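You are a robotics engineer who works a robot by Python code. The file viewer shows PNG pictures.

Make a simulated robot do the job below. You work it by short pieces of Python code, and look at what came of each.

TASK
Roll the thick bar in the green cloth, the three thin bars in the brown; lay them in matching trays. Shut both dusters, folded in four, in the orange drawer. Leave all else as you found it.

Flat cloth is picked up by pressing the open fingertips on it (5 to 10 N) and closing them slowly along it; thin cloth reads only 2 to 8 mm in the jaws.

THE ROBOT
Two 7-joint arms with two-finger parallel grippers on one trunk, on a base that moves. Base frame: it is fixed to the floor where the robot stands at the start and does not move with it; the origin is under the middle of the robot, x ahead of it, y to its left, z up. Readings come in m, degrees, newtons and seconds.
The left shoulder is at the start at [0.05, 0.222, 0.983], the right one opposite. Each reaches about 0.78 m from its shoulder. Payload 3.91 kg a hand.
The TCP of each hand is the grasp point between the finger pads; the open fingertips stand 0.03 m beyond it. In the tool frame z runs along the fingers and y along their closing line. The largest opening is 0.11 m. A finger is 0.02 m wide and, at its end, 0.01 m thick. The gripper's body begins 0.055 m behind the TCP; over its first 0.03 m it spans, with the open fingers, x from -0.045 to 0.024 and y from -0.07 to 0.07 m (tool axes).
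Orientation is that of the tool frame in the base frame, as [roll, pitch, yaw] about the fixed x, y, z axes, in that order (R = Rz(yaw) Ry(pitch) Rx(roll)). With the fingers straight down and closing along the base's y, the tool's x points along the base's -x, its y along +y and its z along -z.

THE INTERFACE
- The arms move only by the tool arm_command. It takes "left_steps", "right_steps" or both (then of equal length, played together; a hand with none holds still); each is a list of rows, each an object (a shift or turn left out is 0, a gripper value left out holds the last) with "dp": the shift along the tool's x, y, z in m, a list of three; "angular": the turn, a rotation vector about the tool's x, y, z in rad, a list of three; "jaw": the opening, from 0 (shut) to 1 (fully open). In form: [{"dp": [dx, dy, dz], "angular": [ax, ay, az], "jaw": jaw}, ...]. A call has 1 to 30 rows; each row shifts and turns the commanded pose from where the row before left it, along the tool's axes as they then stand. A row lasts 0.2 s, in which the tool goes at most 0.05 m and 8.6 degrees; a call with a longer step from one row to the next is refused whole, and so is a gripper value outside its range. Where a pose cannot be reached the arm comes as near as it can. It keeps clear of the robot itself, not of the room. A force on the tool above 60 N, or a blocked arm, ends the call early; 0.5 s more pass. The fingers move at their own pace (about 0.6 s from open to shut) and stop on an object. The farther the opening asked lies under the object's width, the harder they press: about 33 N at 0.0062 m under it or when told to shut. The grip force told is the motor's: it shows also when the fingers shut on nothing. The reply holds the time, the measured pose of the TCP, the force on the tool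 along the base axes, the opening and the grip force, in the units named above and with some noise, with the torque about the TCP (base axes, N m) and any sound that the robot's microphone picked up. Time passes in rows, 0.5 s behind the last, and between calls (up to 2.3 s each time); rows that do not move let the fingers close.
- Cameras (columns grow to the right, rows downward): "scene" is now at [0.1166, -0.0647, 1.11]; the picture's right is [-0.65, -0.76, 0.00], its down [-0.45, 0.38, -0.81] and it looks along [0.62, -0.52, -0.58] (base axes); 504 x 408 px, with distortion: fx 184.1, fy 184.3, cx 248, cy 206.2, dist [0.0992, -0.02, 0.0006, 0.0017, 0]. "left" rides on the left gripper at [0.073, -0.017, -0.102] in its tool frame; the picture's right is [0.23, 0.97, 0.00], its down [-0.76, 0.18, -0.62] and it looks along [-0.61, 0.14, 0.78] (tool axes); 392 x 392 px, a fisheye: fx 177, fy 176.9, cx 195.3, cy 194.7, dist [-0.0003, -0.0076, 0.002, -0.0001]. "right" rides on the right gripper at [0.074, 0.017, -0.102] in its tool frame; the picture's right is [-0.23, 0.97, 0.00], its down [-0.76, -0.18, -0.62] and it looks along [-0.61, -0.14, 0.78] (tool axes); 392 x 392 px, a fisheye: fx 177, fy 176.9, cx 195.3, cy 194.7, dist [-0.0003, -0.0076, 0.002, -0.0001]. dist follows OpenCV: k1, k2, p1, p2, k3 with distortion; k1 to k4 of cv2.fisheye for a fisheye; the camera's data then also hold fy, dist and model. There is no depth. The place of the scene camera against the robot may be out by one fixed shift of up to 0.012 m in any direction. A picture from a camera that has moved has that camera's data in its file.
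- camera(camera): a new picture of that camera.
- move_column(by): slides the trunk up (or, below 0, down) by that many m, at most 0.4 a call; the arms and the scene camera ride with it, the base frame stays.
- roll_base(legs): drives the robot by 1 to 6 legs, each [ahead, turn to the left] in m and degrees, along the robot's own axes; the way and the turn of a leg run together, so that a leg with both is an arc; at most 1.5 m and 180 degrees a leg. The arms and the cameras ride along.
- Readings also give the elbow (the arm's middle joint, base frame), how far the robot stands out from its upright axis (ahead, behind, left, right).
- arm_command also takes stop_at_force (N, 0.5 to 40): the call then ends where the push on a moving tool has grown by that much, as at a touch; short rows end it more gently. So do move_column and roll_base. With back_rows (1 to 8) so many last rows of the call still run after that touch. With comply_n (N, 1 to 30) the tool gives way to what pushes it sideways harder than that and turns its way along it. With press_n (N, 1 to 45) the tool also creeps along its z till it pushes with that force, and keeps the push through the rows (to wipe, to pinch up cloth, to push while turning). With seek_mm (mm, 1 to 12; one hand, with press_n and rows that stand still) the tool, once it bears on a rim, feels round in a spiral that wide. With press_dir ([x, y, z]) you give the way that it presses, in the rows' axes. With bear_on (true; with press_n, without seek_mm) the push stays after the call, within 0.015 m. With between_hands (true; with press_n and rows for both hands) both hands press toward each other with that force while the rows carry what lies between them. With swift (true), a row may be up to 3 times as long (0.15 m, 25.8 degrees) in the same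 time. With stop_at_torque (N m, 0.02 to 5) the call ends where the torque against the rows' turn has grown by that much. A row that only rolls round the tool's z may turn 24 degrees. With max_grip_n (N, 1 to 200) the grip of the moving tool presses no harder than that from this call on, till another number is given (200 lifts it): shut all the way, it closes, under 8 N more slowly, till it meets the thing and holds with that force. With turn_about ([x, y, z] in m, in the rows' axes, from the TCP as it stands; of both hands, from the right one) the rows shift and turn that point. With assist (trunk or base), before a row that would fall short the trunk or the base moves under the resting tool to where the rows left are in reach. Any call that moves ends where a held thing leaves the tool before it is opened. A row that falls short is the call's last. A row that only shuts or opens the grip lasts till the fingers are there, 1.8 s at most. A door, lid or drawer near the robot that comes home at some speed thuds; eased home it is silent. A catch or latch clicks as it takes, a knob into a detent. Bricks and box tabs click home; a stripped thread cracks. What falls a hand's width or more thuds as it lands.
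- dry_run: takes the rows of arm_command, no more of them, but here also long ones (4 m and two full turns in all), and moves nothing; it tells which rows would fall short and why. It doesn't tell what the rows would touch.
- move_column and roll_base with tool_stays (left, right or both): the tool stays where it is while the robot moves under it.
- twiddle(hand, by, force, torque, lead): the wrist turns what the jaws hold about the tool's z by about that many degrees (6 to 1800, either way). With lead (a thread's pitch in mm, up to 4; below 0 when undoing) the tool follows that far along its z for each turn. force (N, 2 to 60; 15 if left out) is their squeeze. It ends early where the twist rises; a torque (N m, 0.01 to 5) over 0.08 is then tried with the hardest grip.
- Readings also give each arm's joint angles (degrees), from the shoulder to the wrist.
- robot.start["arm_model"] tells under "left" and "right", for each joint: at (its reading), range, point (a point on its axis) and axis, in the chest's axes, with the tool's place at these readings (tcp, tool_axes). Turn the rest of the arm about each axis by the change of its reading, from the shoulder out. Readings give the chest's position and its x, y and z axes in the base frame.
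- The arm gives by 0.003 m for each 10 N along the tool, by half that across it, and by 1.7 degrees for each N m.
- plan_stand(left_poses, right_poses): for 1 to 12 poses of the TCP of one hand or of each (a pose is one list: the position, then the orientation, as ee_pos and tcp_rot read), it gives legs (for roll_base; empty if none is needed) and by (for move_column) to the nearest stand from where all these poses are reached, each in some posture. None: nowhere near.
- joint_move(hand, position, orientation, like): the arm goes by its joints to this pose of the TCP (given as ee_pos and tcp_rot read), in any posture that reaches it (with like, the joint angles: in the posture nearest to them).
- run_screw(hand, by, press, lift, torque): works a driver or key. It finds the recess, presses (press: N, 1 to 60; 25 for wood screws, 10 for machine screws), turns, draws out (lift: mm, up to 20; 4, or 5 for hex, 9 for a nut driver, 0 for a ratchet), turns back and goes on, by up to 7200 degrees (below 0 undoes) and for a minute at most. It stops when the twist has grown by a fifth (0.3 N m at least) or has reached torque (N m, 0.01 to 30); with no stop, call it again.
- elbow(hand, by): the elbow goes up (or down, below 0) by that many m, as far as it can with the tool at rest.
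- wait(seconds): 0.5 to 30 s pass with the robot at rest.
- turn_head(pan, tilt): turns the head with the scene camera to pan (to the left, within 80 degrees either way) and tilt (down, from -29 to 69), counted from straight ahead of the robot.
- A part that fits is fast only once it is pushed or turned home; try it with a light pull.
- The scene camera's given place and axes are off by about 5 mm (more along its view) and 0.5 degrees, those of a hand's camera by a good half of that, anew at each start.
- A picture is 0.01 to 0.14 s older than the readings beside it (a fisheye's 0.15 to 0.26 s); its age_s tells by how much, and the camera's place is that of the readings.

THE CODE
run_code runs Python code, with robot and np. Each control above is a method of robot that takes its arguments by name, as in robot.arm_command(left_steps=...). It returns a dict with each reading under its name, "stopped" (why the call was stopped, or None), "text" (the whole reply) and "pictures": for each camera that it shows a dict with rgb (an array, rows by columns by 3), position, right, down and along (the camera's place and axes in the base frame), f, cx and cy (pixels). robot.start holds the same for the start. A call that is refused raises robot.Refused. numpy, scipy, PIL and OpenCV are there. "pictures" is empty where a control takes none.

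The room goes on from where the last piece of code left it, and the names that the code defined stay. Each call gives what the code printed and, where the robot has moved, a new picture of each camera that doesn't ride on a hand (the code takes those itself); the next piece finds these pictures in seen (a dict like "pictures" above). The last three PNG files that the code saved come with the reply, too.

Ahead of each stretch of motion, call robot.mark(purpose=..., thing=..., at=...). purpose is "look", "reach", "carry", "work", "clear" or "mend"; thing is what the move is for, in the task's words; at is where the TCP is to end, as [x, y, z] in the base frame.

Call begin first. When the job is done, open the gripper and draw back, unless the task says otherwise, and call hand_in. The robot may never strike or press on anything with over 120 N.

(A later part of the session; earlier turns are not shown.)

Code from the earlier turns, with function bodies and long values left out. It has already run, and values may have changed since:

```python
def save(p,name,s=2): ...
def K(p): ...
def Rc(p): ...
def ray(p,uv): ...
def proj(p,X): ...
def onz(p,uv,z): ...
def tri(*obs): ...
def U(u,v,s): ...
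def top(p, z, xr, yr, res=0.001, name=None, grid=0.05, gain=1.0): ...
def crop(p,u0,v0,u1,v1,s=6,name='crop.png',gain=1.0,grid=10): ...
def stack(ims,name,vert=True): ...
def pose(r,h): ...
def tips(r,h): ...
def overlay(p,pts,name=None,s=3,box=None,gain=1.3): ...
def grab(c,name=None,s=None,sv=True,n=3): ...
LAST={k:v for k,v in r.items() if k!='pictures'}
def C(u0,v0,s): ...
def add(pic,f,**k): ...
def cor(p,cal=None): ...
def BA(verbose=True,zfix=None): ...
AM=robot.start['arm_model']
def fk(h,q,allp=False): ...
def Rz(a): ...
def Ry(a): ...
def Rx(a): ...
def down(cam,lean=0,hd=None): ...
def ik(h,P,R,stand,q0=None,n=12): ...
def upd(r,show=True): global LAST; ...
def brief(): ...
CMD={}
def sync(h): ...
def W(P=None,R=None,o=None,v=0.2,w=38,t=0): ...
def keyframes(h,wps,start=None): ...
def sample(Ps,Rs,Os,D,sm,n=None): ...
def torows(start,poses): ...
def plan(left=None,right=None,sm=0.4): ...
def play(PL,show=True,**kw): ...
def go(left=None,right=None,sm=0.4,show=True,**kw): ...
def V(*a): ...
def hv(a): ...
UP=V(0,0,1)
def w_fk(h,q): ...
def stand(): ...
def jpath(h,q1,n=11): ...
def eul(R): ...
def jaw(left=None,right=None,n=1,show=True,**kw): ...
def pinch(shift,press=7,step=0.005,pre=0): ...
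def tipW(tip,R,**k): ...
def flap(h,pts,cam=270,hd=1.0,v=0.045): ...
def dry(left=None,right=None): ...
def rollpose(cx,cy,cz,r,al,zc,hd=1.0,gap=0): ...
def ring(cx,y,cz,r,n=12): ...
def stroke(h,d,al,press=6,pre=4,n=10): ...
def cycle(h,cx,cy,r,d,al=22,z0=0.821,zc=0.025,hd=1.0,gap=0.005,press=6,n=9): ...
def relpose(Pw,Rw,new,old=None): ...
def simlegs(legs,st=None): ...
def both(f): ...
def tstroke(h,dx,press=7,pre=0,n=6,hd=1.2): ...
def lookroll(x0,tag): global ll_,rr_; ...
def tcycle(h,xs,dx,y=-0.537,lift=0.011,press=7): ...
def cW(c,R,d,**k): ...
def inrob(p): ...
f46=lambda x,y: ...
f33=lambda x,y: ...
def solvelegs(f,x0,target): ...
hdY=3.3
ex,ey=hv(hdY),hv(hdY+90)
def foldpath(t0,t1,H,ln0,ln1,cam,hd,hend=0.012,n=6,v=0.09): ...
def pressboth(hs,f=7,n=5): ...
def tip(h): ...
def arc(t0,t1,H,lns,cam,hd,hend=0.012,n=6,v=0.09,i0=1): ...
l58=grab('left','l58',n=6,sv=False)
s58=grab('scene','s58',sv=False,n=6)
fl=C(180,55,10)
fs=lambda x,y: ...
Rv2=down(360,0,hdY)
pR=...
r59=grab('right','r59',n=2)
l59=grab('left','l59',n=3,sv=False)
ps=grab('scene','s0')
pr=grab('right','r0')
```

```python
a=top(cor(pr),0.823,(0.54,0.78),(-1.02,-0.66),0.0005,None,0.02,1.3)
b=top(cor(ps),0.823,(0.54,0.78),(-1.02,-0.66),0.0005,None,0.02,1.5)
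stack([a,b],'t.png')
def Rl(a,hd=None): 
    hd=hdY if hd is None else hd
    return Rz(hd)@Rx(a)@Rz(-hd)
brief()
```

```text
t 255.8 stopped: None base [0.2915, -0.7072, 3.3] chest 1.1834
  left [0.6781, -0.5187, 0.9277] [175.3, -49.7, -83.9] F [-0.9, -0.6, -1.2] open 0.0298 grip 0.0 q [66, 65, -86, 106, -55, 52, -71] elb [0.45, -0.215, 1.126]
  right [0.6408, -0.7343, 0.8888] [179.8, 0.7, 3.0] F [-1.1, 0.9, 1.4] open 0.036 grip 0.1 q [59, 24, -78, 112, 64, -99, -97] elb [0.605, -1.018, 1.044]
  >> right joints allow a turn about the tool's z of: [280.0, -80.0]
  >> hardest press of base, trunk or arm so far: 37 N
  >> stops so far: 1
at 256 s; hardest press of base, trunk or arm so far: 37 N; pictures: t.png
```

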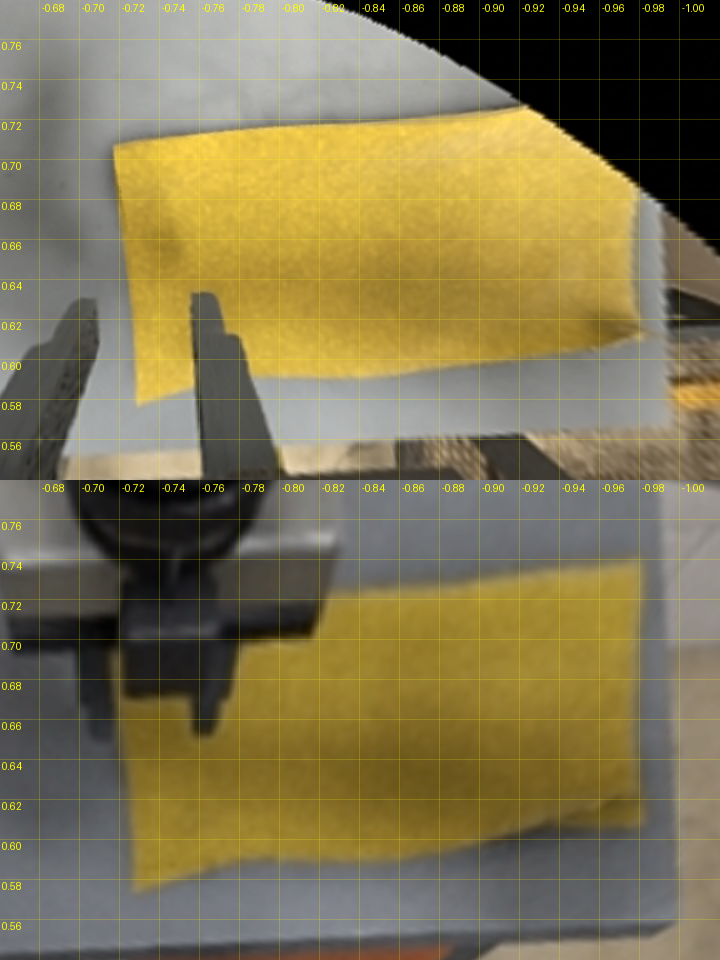

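```python
P0=V(0.646,-0.7455,0.8545)
robot.mark(purpose='reach',thing='yellow duster, left edge',at=P0.tolist())
go(right=[W(P0,Rv2,0.036,v=0.08)],show=False)
pressboth(['right'],7)
pa=grab('left','l1',sv=False); 
pinch({'right':-ey*0.016})
pl=grab('left','l2',sv=False); pr=grab('right','r2',sv=False)
stack([crop(pa,170,10,280,120,6,None,1.2,0),crop(pl,170,10,280,120,6,None,1.2,0)],'a.png',False)
crop(pr,120,60,300,240,4,'b.png',1.3,0)
```

```text
{'right': ([0.6465, -0.745, 0.8525], [-1.6, 1.0, 6.8])}
t 260.4 stopped: None base [0.2915, -0.7072, 3.3] chest 1.1834
  left [0.678, -0.5187, 0.9277] [175.3, -49.7, -83.9] F [-1.7, -0.5, -0.1] open 0.0298 grip 0.2 q [66, 65, -86, 106, -55, 52, -71] elb [0.45, -0.215, 1.126]
  right [0.6475, -0.7603, 0.8526] [179.9, 0.4, 3.1] F [0.0, 2.6, 6.6] open 0.0022 grip 8.1 q [56, 29, -80, 111, 60, -94, -102] elb [0.59, -1.042, 1.036]
  >> right joints allow a turn about the tool's z of: [290.0, -80.0]
  >> hardest press of base, trunk or arm so far: 37 N
  >> stops so far: 1
at 260 s; hardest press of base, trunk or arm so far: 37 N; pictures: scene, a.png, b.png
```

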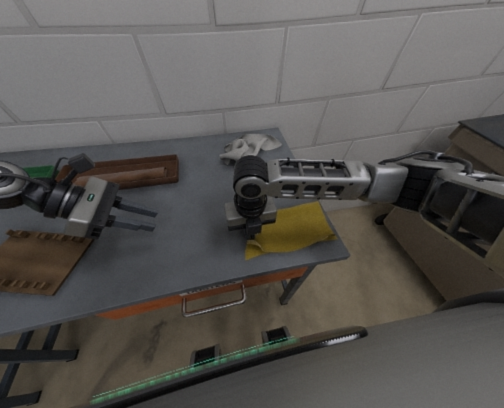

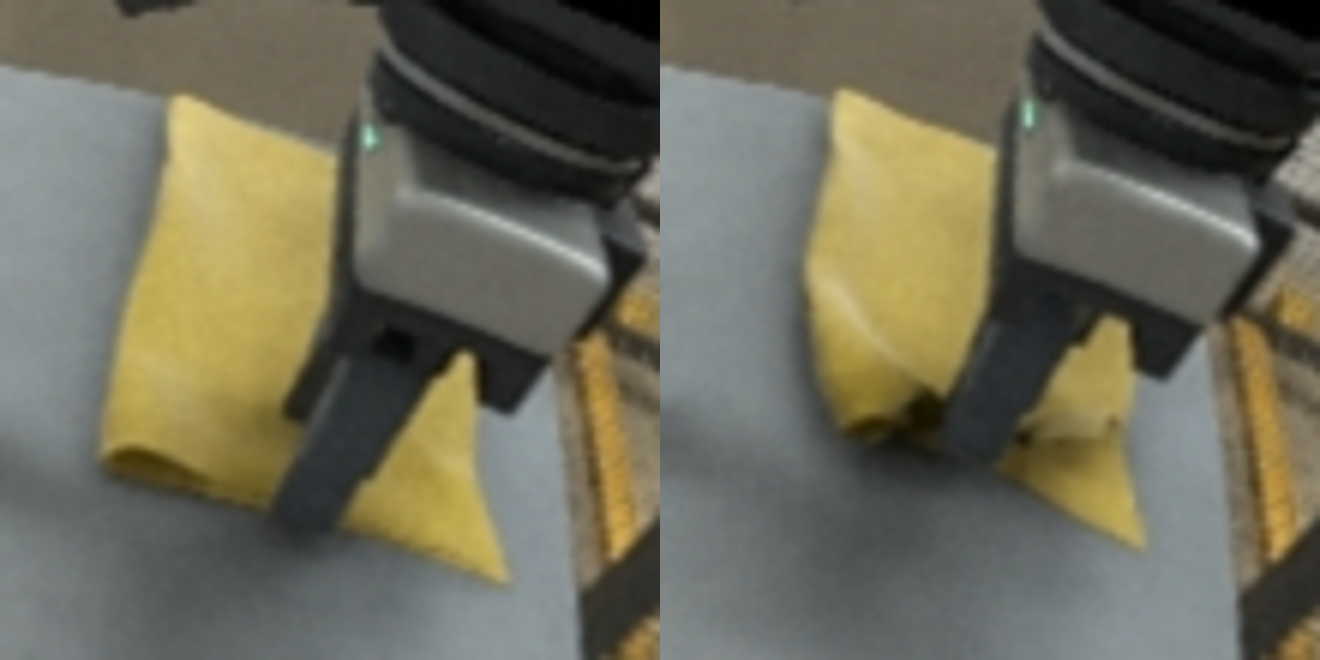

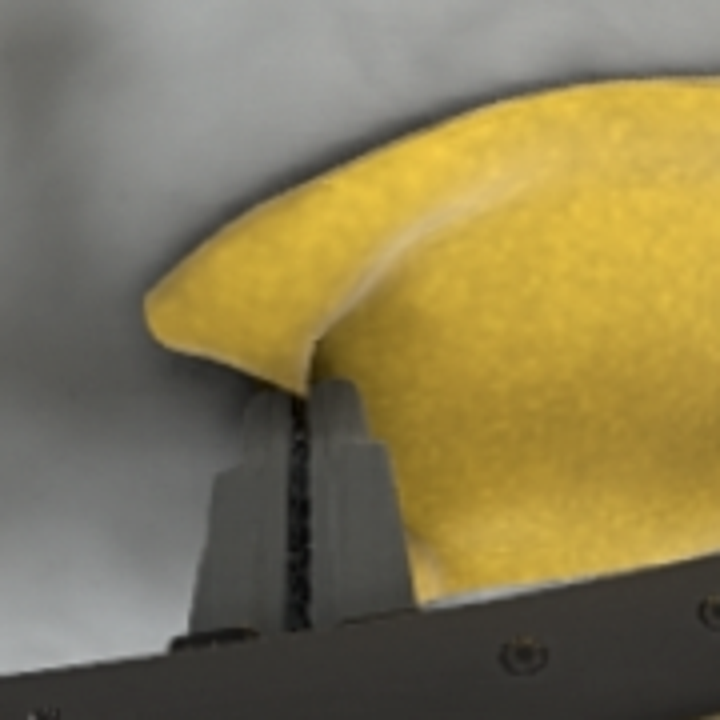

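```python
t0=tip('right'); print(t0)
t1=V(0.668,-0.951,t0[2])
robot.mark(purpose='work',thing='yellow duster, second fold',at=(t1+UP*0.04).tolist())
go(right=[tipW(t0+UP*0.028-ey*0.008,Rv2,v=0.06)])
pl=grab('left','l3',sv=False); pr=grab('right','r3',sv=False); ps=grab('scene','s3',sv=False)
stack([crop(pl,170,10,280,120,7,None,1.2,0),crop(ps,220,190,350,280,6,None,1.5,0)],'a.png',False)
crop(pr,120,60,300,240,4,'b.png',1.3,0)
```

```text
[ 0.6473 -0.7604  0.8226]
t 261.7 stopped: None base [0.2915, -0.7072, 3.3] chest 1.1834
  left [0.6781, -0.5188, 0.9278] [175.3, -49.7, -83.9] F [-2.0, 1.1, -0.3] open 0.0298 grip 0.0 q [66, 65, -86, 106, -55, 52, -71] elb [0.45, -0.215, 1.126]
  right [0.6474, -0.7695, 0.8786] [179.9, 0.4, 3.1] F [-1.7, 0.4, 1.0] open 0.0022 grip 7.6 q [58, 31, -78, 115, 64, -96, -101] elb [0.5919, -1.051, 1.047]
  >> right joints allow a turn about the tool's z of: [280.0, -70.0]
  >> hardest press of base, trunk or arm so far: 37 N
  >> stops so far: 1
at 262 s; hardest press of base, trunk or arm so far: 37 N; pictures: scene, a.png, b.png
```

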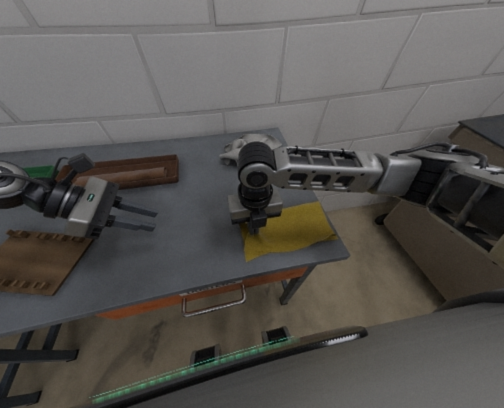

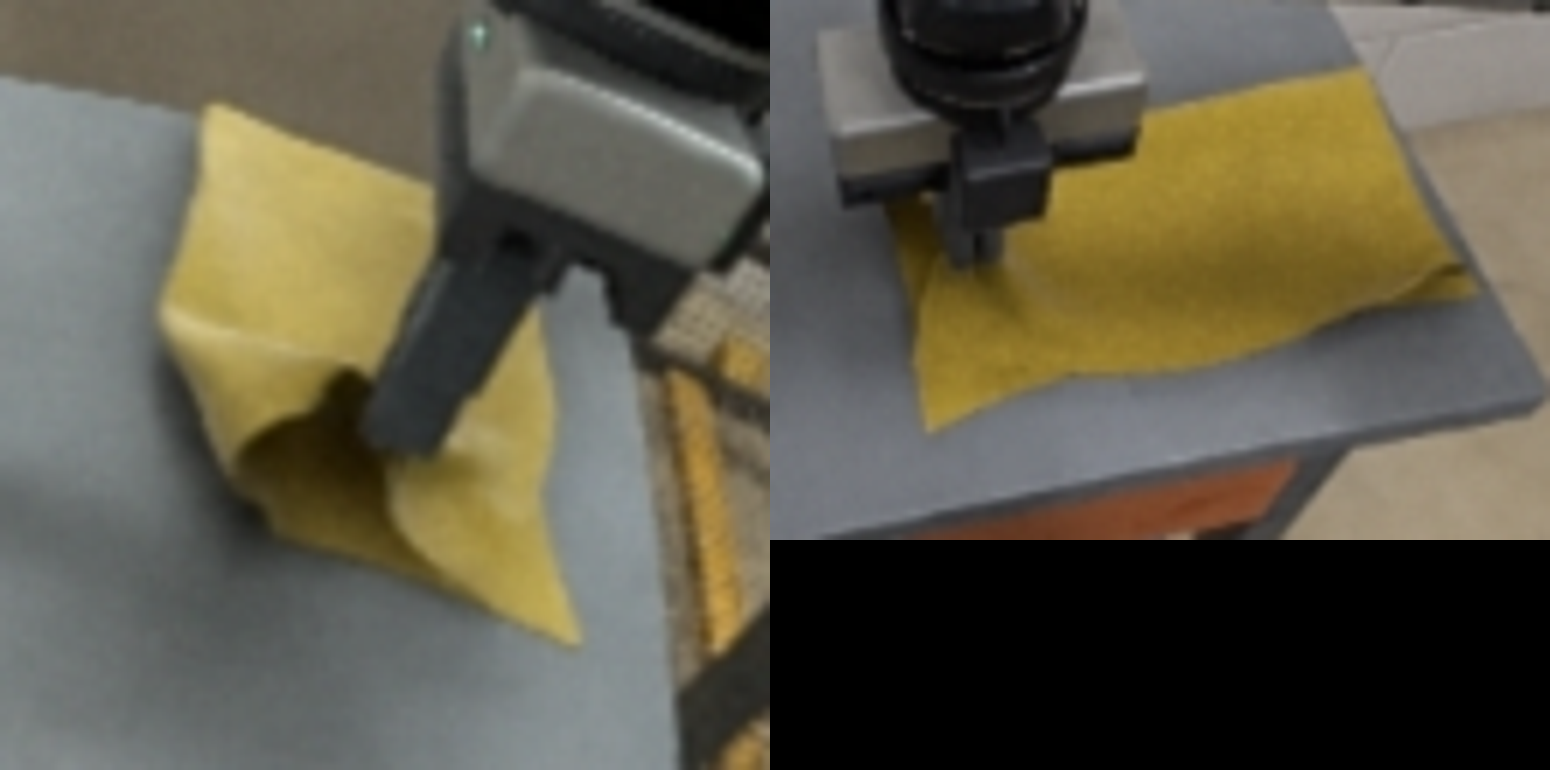

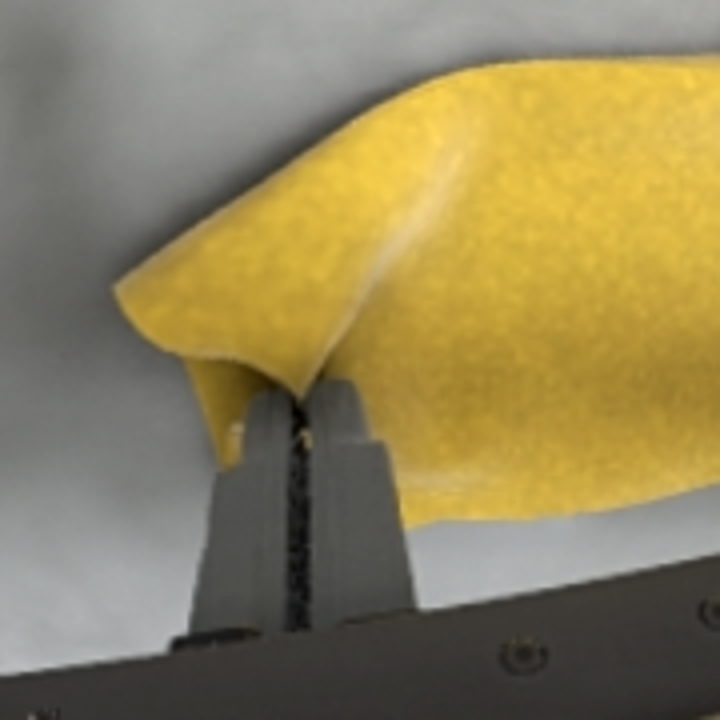

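```python
c=C(170,10,7)
print(onz(cor(pl),[c(275,538),c(350,562),c(440,592),c(580,645),c(215,103)],0.8215))
a=top(cor(pr),0.8215,(0.54,0.78),(-1.02,-0.66),0.0005,None,0.02,1.3)
b=top(cor(ps),0.8215,(0.54,0.78),(-1.02,-0.66),0.0005,None,0.02,1.5)
stack([a,b],'t.png')
```

```text
[[ 0.6691 -0.7371  0.8215]
 [ 0.6486 -0.7375  0.8215]
 [ 0.6233 -0.7385  0.8215]
 [ 0.5813 -0.7399  0.8215]
 [ 0.7331 -1.0046  0.8215]]
at 262 s; hardest press of base, trunk or arm so far: 37 N; pictures: t.png
```

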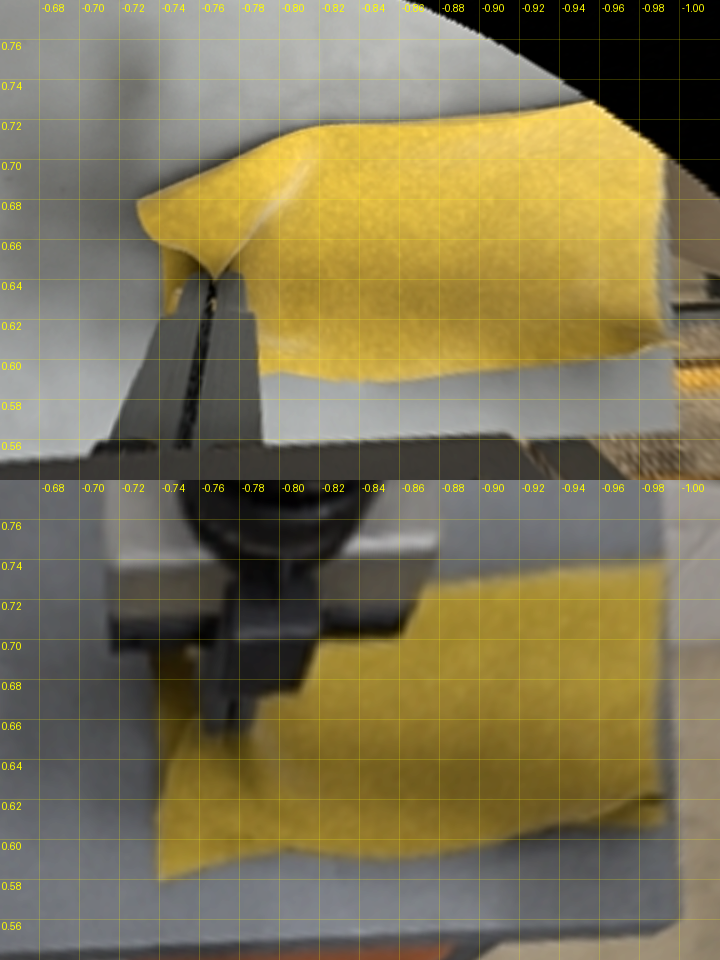

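```python
ZB=0.820
def Uw(U,R,o,s=1,**k):
    """waypoint with the inner tip corner of the finger on the side s*(tool y) at U"""
    return tipW(np.array(U,float)-s*R[:,1]*o/2,R,o=o,**k)
R45=Rl(45)@Rv2
print(R45.round(2))
E=V(0.670,-0.996,ZB)  # bench edge point
sU=-1 if R45[2,1]<0 else 1; print(sU)
w=[tipW(V(0.647,-0.757,0.828),Rv2),tipW(V(0.647,-0.752,0.86),Rv2,o=0.02),Uw(E+ey*0.03+UP*0.05,R45,0.06,sU),Uw(E+ey*0.03+UP*0.002,R45,0.06,sU),Uw(E+UP*0.003,R45,0.0,sU)]
t0=E+UP*0.003; t1=V(0.648,-0.791,0.823)
for i,a in enumerate([35,20,5,-10,-25,-35]):
    an=np.pi*(i+1)/6; s=(1-np.cos(an))/2
    w.append(tipW(t0+(t1-t0)*s+UP*(0.075*np.sin(an)+0.012*s),Rl(a)@Rv2))
dry(right=w)
for k in (2,4,7,10):
    print(k,w[k]['P'],ik('right',w[k]['P'],w[k]['R'],stand(),LAST['right_joint angles'],1))
print(AM['right']['range'])
```

```text
[[ 1.    0.04 -0.04]
 [ 0.06 -0.71  0.71]
 [-0.   -0.71 -0.71]]
-1
right hand would fall short: row 3, 4, 5 (row 3: joint 7 at its end (1 is at the shoulder); short by 0.011 m and 2.0 degrees; another posture of the arm reaches the last pose; with assist the robot looks for a place from which the rows are in reach)
2 [ 0.6707 -1.0084  0.87  ] []
4 [ 0.6712 -1.0172  0.8442] []
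7 [ 0.6592 -0.8961  0.9339] [(array([  67.,   61.,  -77.,  124.,   79.,  -86., -118.]), array([ 0.52, -1.17,  1.12]))]
10 [ 0.647  -0.7738  0.8596] [(array([  85.,    6., -117.,   96.,   83.,  -98.,  -86.]), array([ 0.65, -0.92,  1.15]))]
[[-66.0, 170.0], [-23.0, 147.0], [-147.0, 147.0], [2.0, 144.0], [-164.0, 164.0], [-115.0, 115.0], [-172.0, 172.0]]
at 262 s; hardest press of base, trunk or arm so far: 37 N; pictures: scene
```

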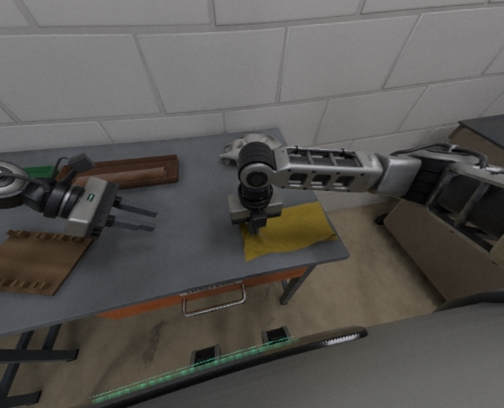

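```python
for cam in (360,180):
    for a in (25,35,45):
        R=Rl(a)@down(cam,0,hdY); s=-1 if R[2,1]<0 else 1
        w=Uw(E+ey*0.03+UP*0.002,R,0.06,s)
        print(cam,a,[ (q.tolist(),e.tolist()) for q,e in ik('right',w['P'],R,stand(),LAST['right_joint angles'],6)])
for a in (30,35,40):
    R=Rl(a)@Rv2
    dry(right=[tipW(V(0.647,-0.752,0.86),Rv2,o=0.02),Uw(E+ey*0.03+UP*0.05,R,0.06,-1),Uw(E+ey*0.03+UP*0.002,R,0.06,-1),Uw(E+UP*0.003,R,0.05,-1),Uw(E+UP*0.003,R,0.0,-1)])
```

```text
360 25 [([8.0, 65.0, -23.0, 103.0, 86.0, -75.0, -163.0], [0.41, -1.19, 1.05]), ([33.0, 75.0, -58.0, 103.0, -83.0, 61.0, 16.0], [0.43, -1.21, 1.11]), ([60.0, 77.0, -89.0, 103.0, -77.0, 54.0, 15.0], [0.45, -1.21, 1.14]), ([-61.0, 125.0, 10.0, 103.0, 149.0, -28.0, 168.0], [0.53, -1.16, 1.25])]
360 35 [([21.0, 73.0, -45.0, 96.0, -72.0, 62.0, 4.0], [0.42, -1.2, 1.09]), ([64.0, 77.0, -98.0, 96.0, -58.0, 51.0, -2.0], [0.45, -1.21, 1.14]), ([33.0, 75.0, -61.0, 96.0, -67.0, 58.0, 2.0], [0.43, -1.21, 1.11])]
360 45 [([20.0, 71.0, -46.0, 88.0, -59.0, 64.0, -9.0], [0.42, -1.2, 1.08]), ([56.0, 75.0, -93.0, 88.0, -43.0, 55.0, -18.0], [0.45, -1.2, 1.13]), ([29.0, 73.0, -58.0, 88.0, 126.0, -61.0, 168.0], [0.43, -1.2, 1.1]), ([6.0, 21.0, 24.0, 88.0, 63.0, -115.0, 172.0], [0.41, -1.04, 0.91]), ([30.0, 73.0, -61.0, 88.0, -54.0, 60.0, -12.0], [0.43, -1.2, 1.1])]
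180 25 [([18.0, 71.0, -39.0, 103.0, 92.0, -67.0, 17.0], [0.42, -1.2, 1.09]), ([20.0, 72.0, -42.0, 103.0, -87.0, 66.0, -163.0], [0.42, -1.2, 1.09]), ([47.0, 77.0, -74.0, 103.0, 100.0, -57.0, 16.0], [0.44, -1.21, 1.13]), ([98.0, -8.0, 135.0, 103.0, 91.0, 70.0, 88.0], [0.65, -0.88, 1.21]), ([28.0, 74.0, -51.0, 103.0, -84.0, 63.0, -163.0], [0.43, -1.2, 1.1])]
180 35 [([11.0, 68.0, -30.0, 96.0, 102.0, -68.0, 5.0], [0.41, -1.2, 1.07]), ([88.0, 74.0, -128.0, 96.0, -49.0, 46.0, 172.0], [0.47, -1.2, 1.17]), ([47.0, 76.0, -78.0, 96.0, 117.0, -55.0, -0.0], [0.44, -1.21, 1.13]), ([0.0, 52.0, -6.0, 96.0, 87.0, -85.0, 7.0], [0.39, -1.16, 1.0])]
180 45 [([6.0, 63.0, -23.0, 88.0, 109.0, -73.0, -5.0], [0.41, -1.19, 1.04]), ([41.0, 74.0, -74.0, 88.0, -49.0, 58.0, 166.0], [0.44, -1.2, 1.11]), ([60.0, 75.0, -98.0, 88.0, -41.0, 54.0, 161.0], [0.46, -1.2, 1.13]), ([1.0, 55.0, -11.0, 88.0, 101.0, -81.0, -3.0], [0.4, -1.17, 1.01])]
right hand would fall short: row 4 (row 4: joint 7 at its end (1 is at the shoulder); short by 0.003 m and 0.0 degrees; another posture of the arm reaches the last pose; with assist the robot looks for a place from which the rows are in reach)
right hand would fall short: row 3, 4 (row 3: joint 7 at its end (1 is at the shoulder); short by 0.007 m and 0.0 degrees; another posture of the arm reaches the last pose; with assist the robot looks for a place from which the rows are in reach)
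right hand would fall short: row 3, 4, 5 (row 3: joint 7 at its end (1 is at the shoulder); short by 0.036 m and 1.0 degrees; another posture of the arm reaches the last pose; with assist the robot looks for a place from which the rows are in reach)
at 262 s; hardest press of base, trunk or arm so far: 37 N; pictures: scene
```

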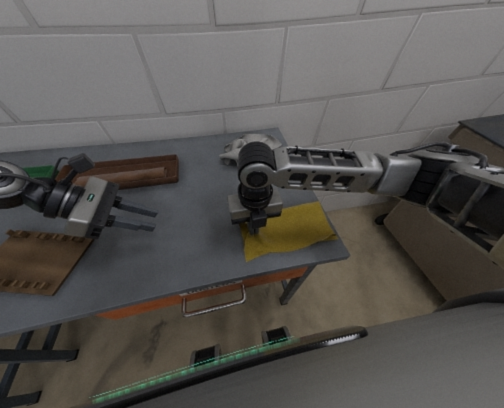

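```python
Rv3=down(180,0,hdY); R45=Rl(45)@Rv3; sU=-1 if R45[2,1]<0 else 1
robot.mark(purpose='mend',thing='yellow duster, lay the top layer back',at=[0.647,-0.755,0.857])
go(right=[tipW(V(0.647,-0.757,0.827),Rv2,v=0.06),tipW(V(0.647,-0.753,0.828),Rv2,o=0.016,t=0.6),tipW(V(0.647,-0.75,0.875),Rv2,o=0.024,v=0.12)],show=False)
pl=grab('left','l4',sv=False)
Ua=E+ey*0.03+UP*0.045
wa=Uw(Ua,R45,0.06,sU,w=65)
robot.mark(purpose='reach',thing='yellow duster, right end',at=wa['P'].tolist())
go(right=[W(V(0.655,-0.87,0.935),Rl(18)@down(270,0,hdY),0.04,w=65),wa],swift=True)
pr=grab('right','r5'); ps=grab('scene','s5',sv=False); pl2=grab('left','l5',sv=False)
stack([crop(pl,170,10,280,120,6,None,1.2,0),crop(pl2,170,10,280,120,6,None,1.2,0)],'a.png',False)
a=top(cor(pr),0.8215,(0.54,0.78),(-1.06,-0.70),0.0005,None,0.02,1.3)
b=top(cor(ps),0.8215,(0.54,0.78),(-1.06,-0.70),0.0005,None,0.02,1.5)
stack([a,b],'t.png')
```

```text
t 268.4 stopped: None base [0.2915, -0.7072, 3.3] chest 1.1834
  left [0.6781, -0.5188, 0.9277] [175.3, -49.7, -83.9] F [-0.9, 0.0, -0.1] open 0.0298 grip 0.0 q [66, 65, -86, 106, -55, 52, -71] elb [0.45, -0.215, 1.126]
  right [0.6698, -1.0099, 0.8622] [135.0, -0.2, -177.1] F [5.0, -4.1, -1.8] open 0.06 grip 0.0 q [20, 75, -43, 94, 122, -65, -5] elb [0.417, -1.208, 1.105]
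  >> right joints allow a turn about the tool's z of: [180.0, -170.0]
  >> hardest press of base, trunk or arm so far: 37 N
  >> stops so far: 1
at 268 s; hardest press of base, trunk or arm so far: 37 N; pictures: scene, r5.png, a.png, t.png
```

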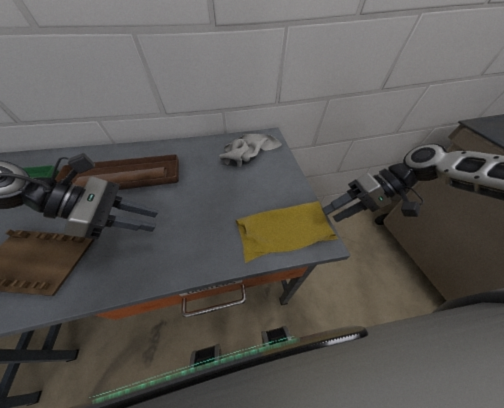

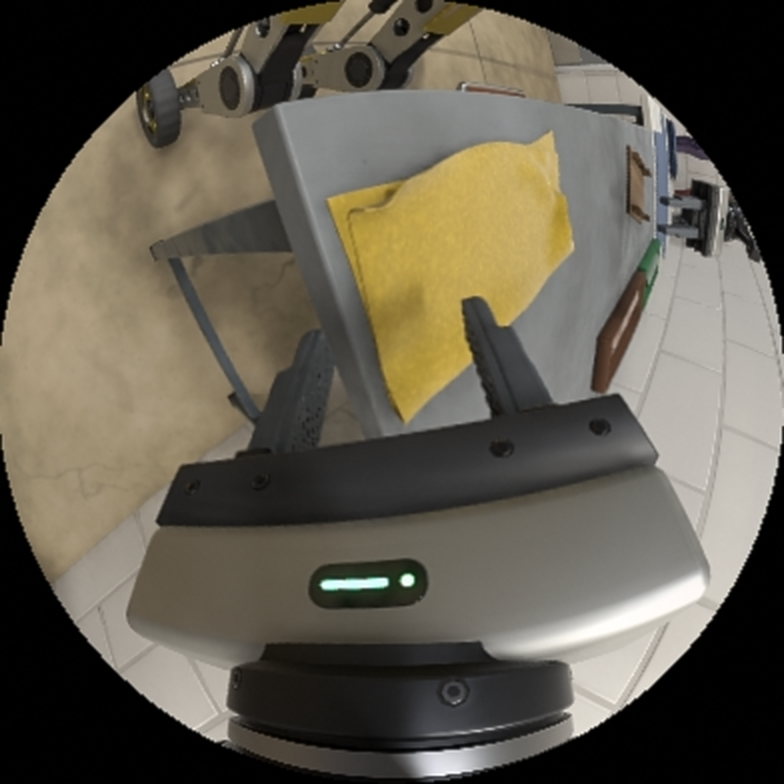

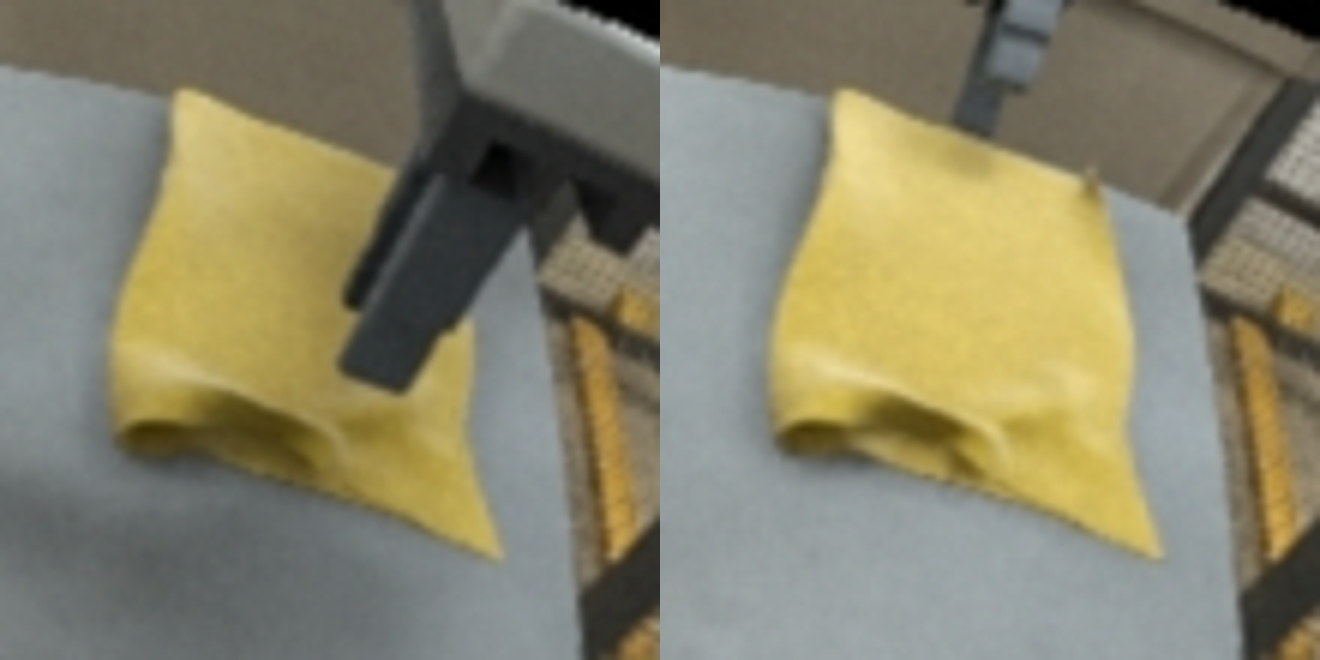

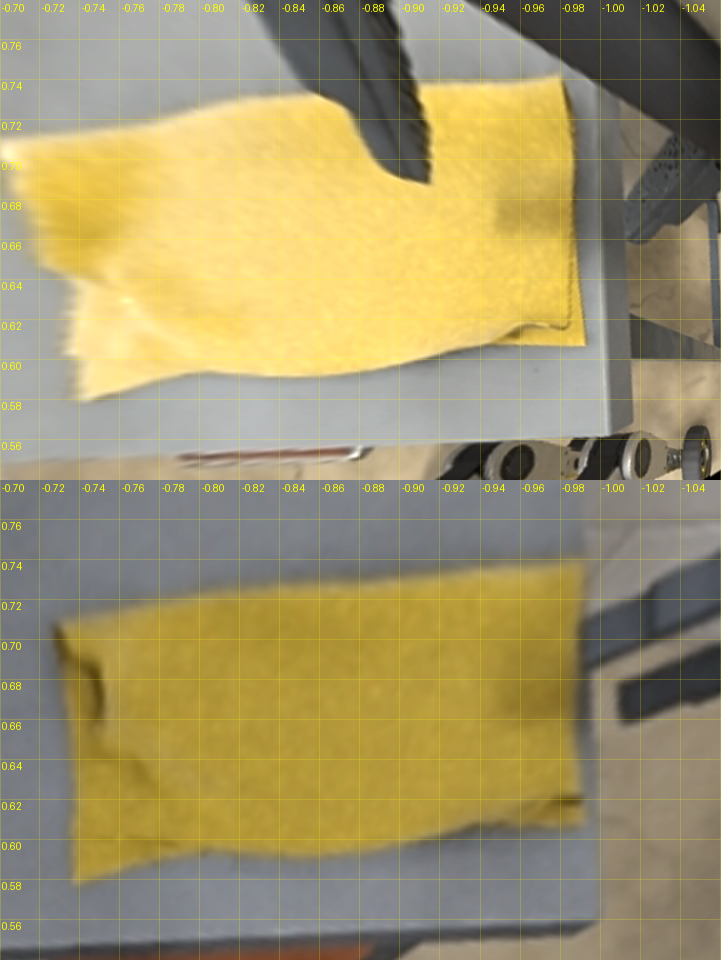

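```python
pr=grab('right','r5',sv=False,n=5)
crop(pr,110,35,250,225,6,'a.png',1.2,10)
top(cor(pr),0.820,(0.54,0.78),(-1.04,-0.94),0.00025,'t.png',0.01,1.2)
print(cor(pr)['position'])
```

```text
[ 0.5991 -1.0775  0.9497]
at 268 s; hardest press of base, trunk or arm so far: 37 N; pictures: a.png, t.png
```

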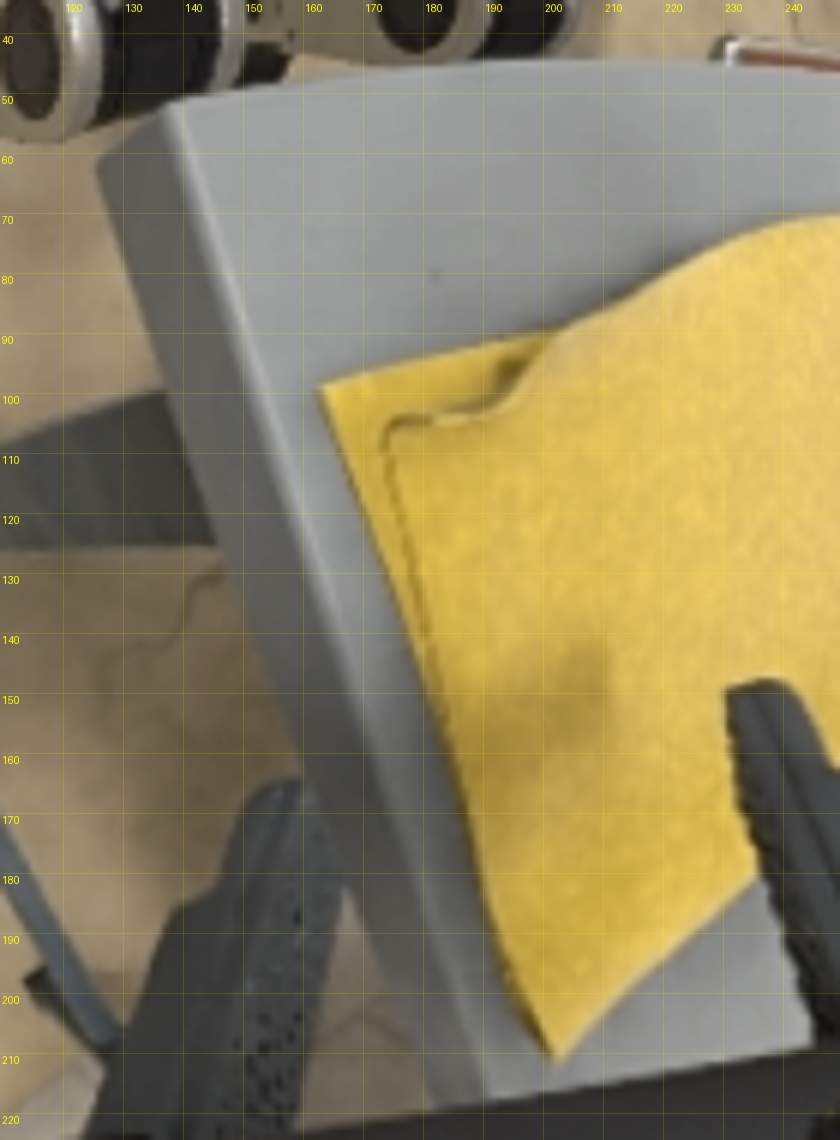

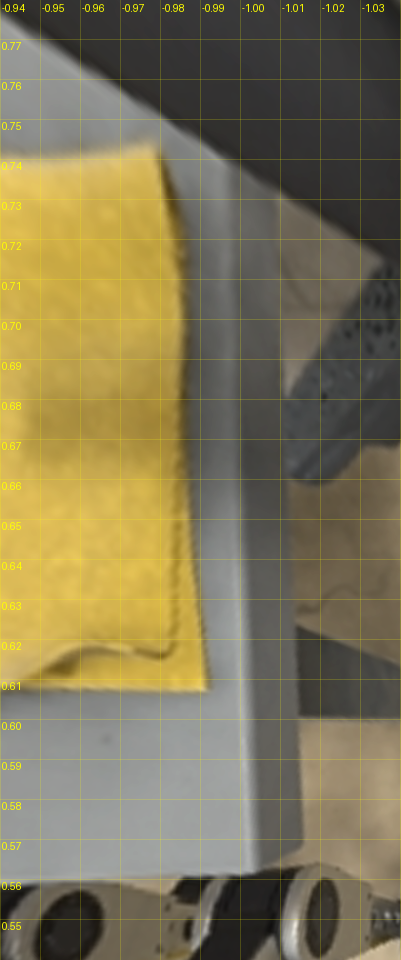

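```python
E=V(0.675,-0.9995,ZB)
robot.mark(purpose='work',thing='yellow duster, slide its end over the bench edge',at=Uw(E+ey*0.003+UP*0.002,R45,0.05,sU)['P'].tolist())
go(right=[Uw(E+ey*0.0415+UP*0.0045,R45,0.076,sU,v=0.07)],show=False)
pd=(R45.T@V(0,0,-1)).tolist()
rows=[{'dp':[0,0,0]}]*4+[{'dp':(R45.T@(-ey*0.0385/7)).tolist()}]*7
upd(robot.arm_command(right_steps=rows,press_n=4.5,press_dir=pd)); sync('right')
Un=tip('right')+sU*CMD['right'][1][:,1]*CMD['right'][2]/2; print('U',Un)
pr=grab('right','r6',sv=False); ps=grab('scene','s6',sv=False); pl=grab('left','l6',sv=False)
crop(pr,120,40,300,230,5,'a.png',1.2,0)
stack([crop(pl,170,0,280,110,6,None,1.2,0),crop(ps,230,180,380,280,6,None,1.5,0)],'b.png',False)
```

```text
t 272.4 stopped: None base [0.2915, -0.7072, 3.3] chest 1.1835
  left [0.6778, -0.5184, 0.9278] [175.3, -49.7, -84.0] F [2.0, 0.5, -2.1] open 0.0298 grip 0.1 q [66, 65, -86, 106, -55, 52, -71] elb [0.45, -0.215, 1.126]
  right [0.6773, -1.0436, 0.8153] [134.3, 0.1, -176.8] F [4.7, -1.0, 4.6] open 0.0768 grip 3.2 q [19, 69, -43, 79, 122, -70, -16] elb [0.426, -1.196, 1.074]
  >> right joints allow a turn about the tool's z of: [190.0, -160.0]
  >> hardest press of base, trunk or arm so far: 37 N
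  >> stops so far: 1
U [ 0.6746 -0.9957  0.8215]
at 273 s; hardest press of base, trunk or arm so far: 37 N; pictures: scene, a.png, b.png
```

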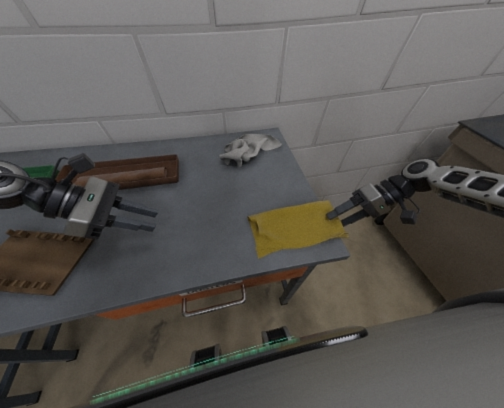

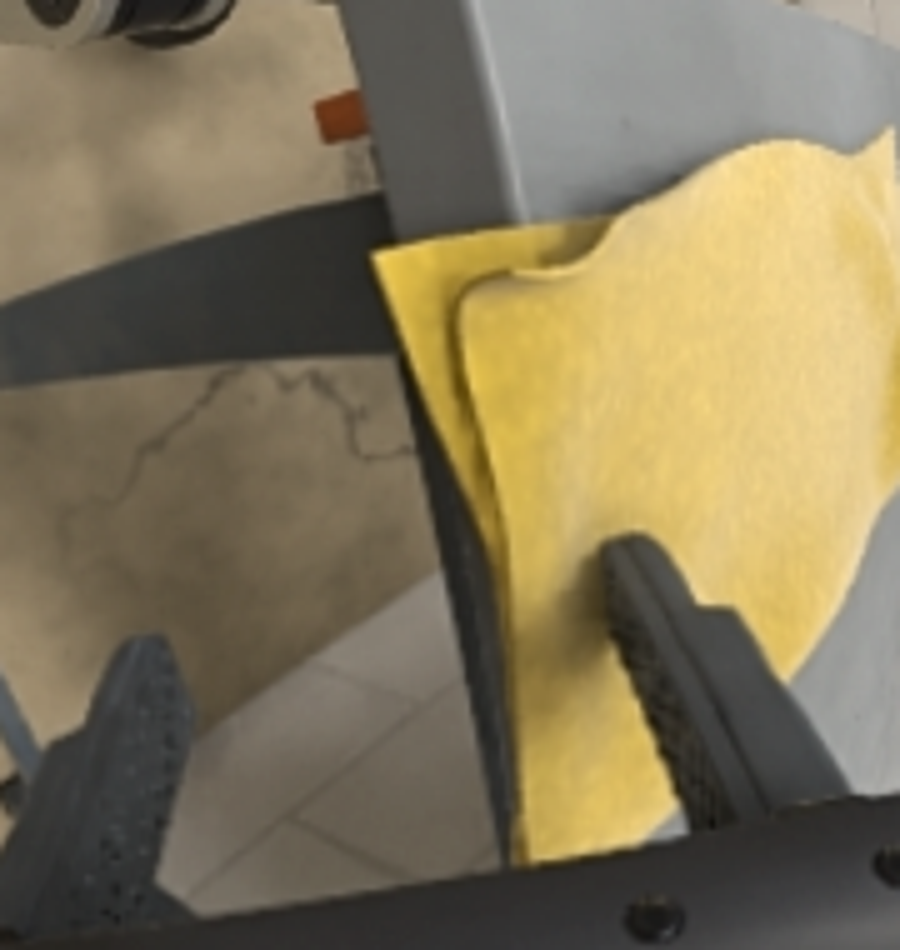

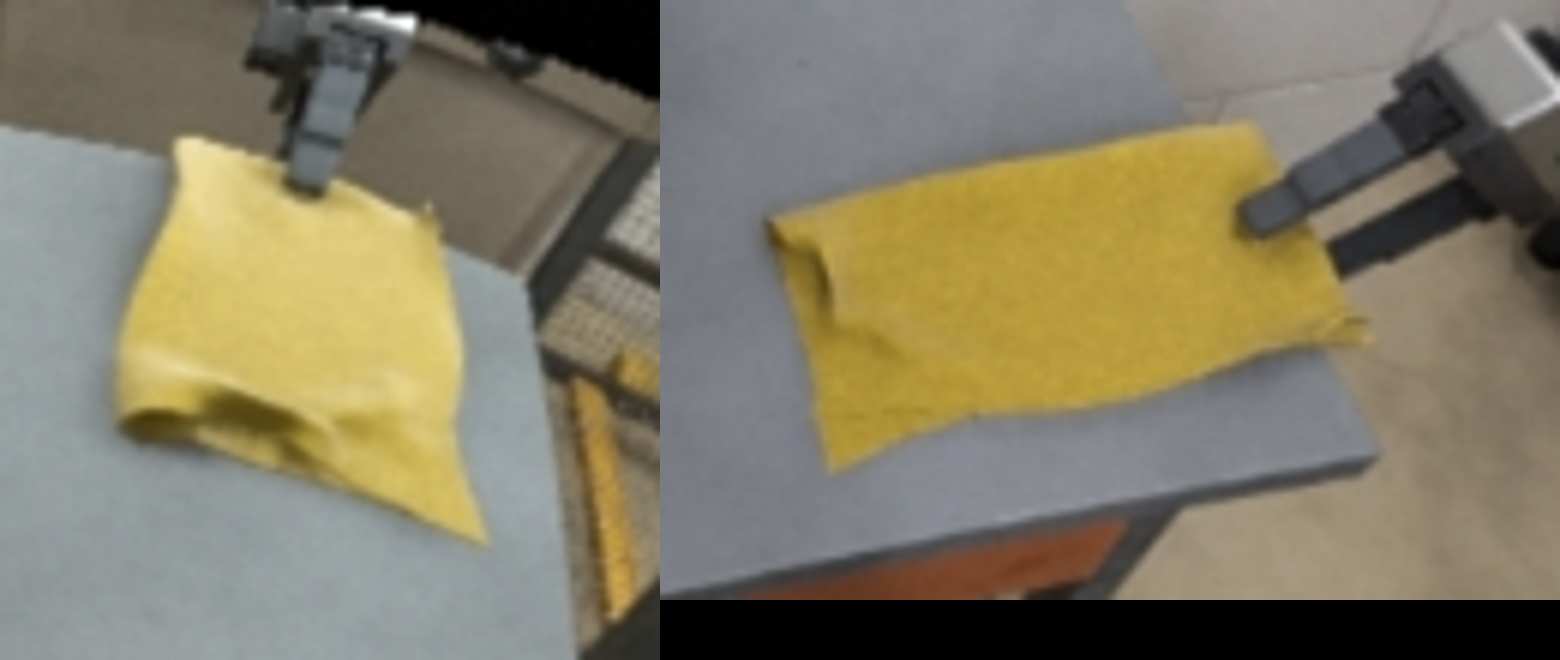

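```python
Uf=E-ey*0.0005+UP*0.0045
robot.mark(purpose='reach',thing='yellow duster, clamp both layers',at=Uw(Uf,R45,0.0,sU)['P'].tolist())
go(right=[Uw(Uf+ey*0.001,R45,0.04,sU,t=0.6),Uw(Uf,R45,0.0,sU,t=1.2)],sm=0.2)
pr=grab('right','r7',sv=False); ps=grab('scene','s7',sv=False); pl=grab('left','l7',sv=False)
crop(pr,120,40,300,230,5,'a.png',1.2,0)
stack([crop(pl,170,0,280,110,6,None,1.2,0),crop(ps,230,180,380,280,6,None,1.5,0)],'b.png',False)
top(cor(ps),0.8215,(0.54,0.78),(-1.06,-0.70),0.0005,'t.png',0.02,1.5)
```

```text
t 274.9 stopped: None base [0.2915, -0.7072, 3.3] chest 1.1834
  left [0.6781, -0.5187, 0.9278] [175.3, -49.7, -83.9] F [0.1, 0.4, -1.9] open 0.0298 grip 0.1 q [66, 65, -86, 106, -55, 52, -71] elb [0.45, -0.215, 1.126]
  right [0.6759, -1.0236, 0.8423] [135.7, -0.4, -176.6] F [4.7, -3.0, -1.7] open 0.0 grip 23.5 q [19, 72, -42, 88, 120, -68, -8] elb [0.422, -1.202, 1.0891]
  >> right joints allow a turn about the tool's z of: [180.0, -170.0]
  >> hardest press of base, trunk or arm so far: 37 N
  >> stops so far: 1
at 275 s; hardest press of base, trunk or arm so far: 37 N; pictures: scene, a.png, b.png, t.png
```

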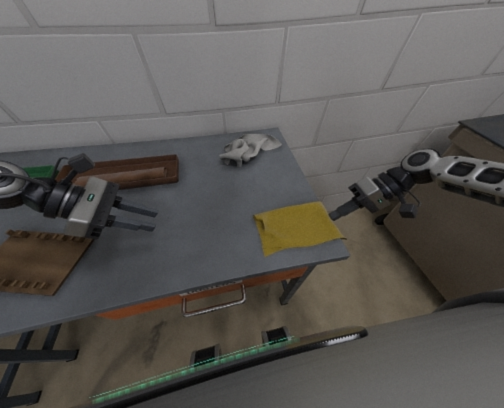

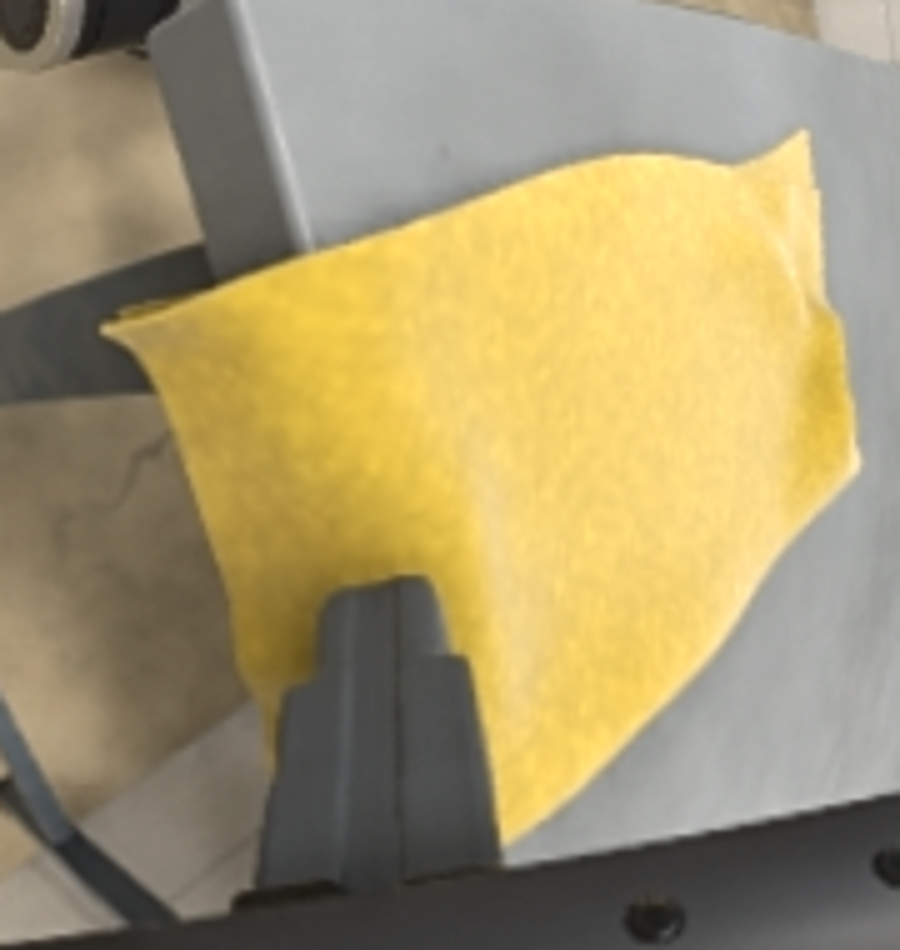

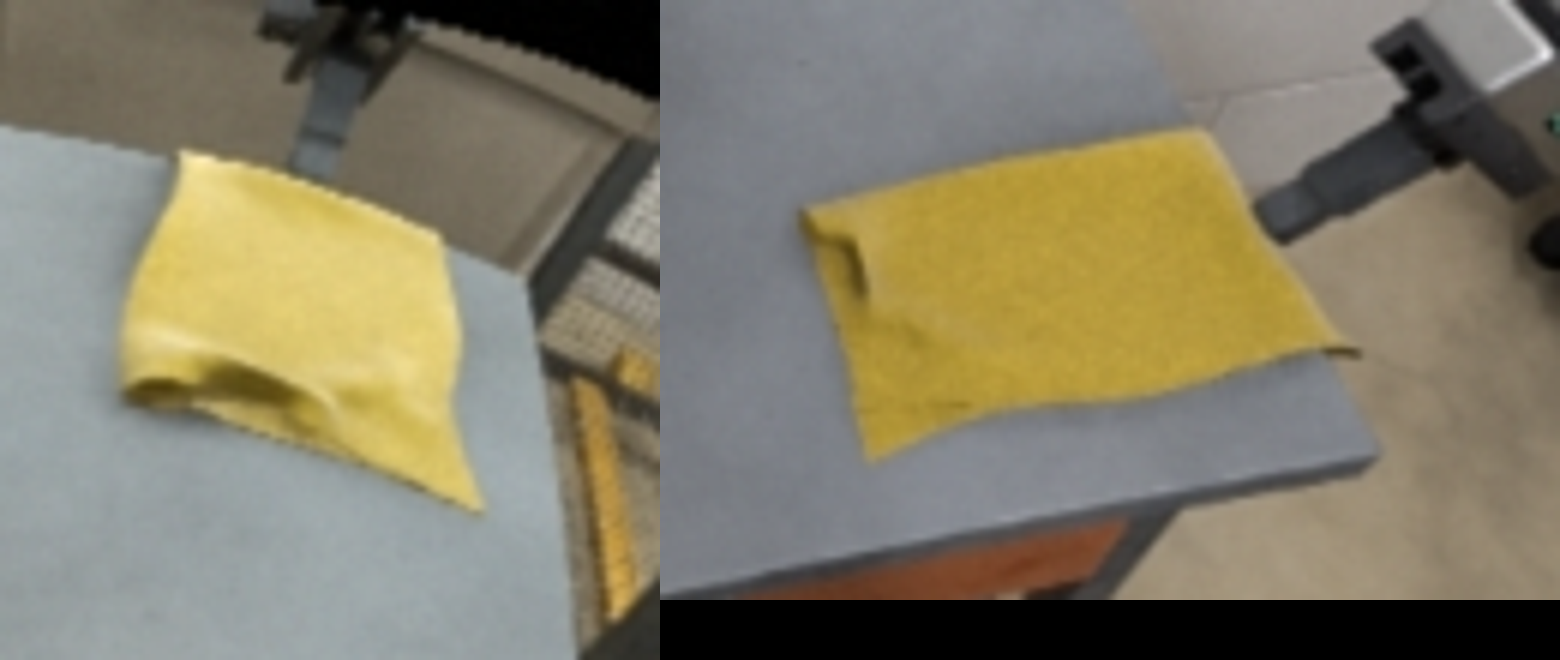

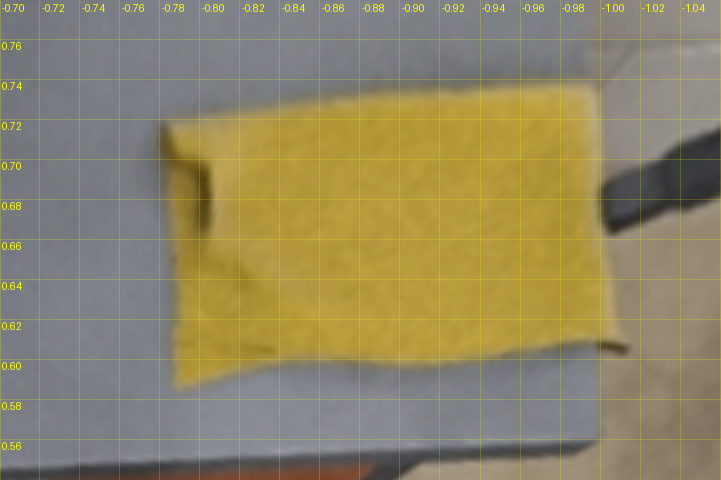

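```python
c1=C(120,40,5); c2=C(230,180,6)
print(tri((cor(pr),c1(103,328)),(cor(ps),c2(1360-660,355))))
# hem edge mid: intersect ray with plane x=const
for uv in [(150,380),(200,500),(235,620),(272,770)]:
    d=ray(cor(pr),c1(*uv))[0]; o=cor(pr)['position']
    # point on ray at 0.036 from bench edge line
    ts=np.linspace(0.05,0.3,2000); X=o+ts[:,None]*d
    u=-(X-E)@ey; z=X[:,2]-ZB; r=np.hypot(u,z)
    i=np.argmin(np.abs(r-0.036)+(z>0)*1+(u<0)*1); print(uv,X[i].round(3),round(u[i],4),round(z[i],4))
pr=grab('right','r7',sv=True)
```

```text
(array([ 0.6129, -1.0273,  0.7995]), [array([0.5, 0.6]), array([0.2, 0.2])])
(150, 380) [ 0.625 -1.015  0.786] 0.0129 -0.0336
(200, 500) [ 0.65  -1.012  0.786] 0.0111 -0.0342
(235, 620) [ 0.676 -1.013  0.786] 0.0131 -0.0335
(272, 770) [ 0.71  -1.016  0.789] 0.0189 -0.0306
at 275 s; hardest press of base, trunk or arm so far: 37 N; pictures: r7.png
```

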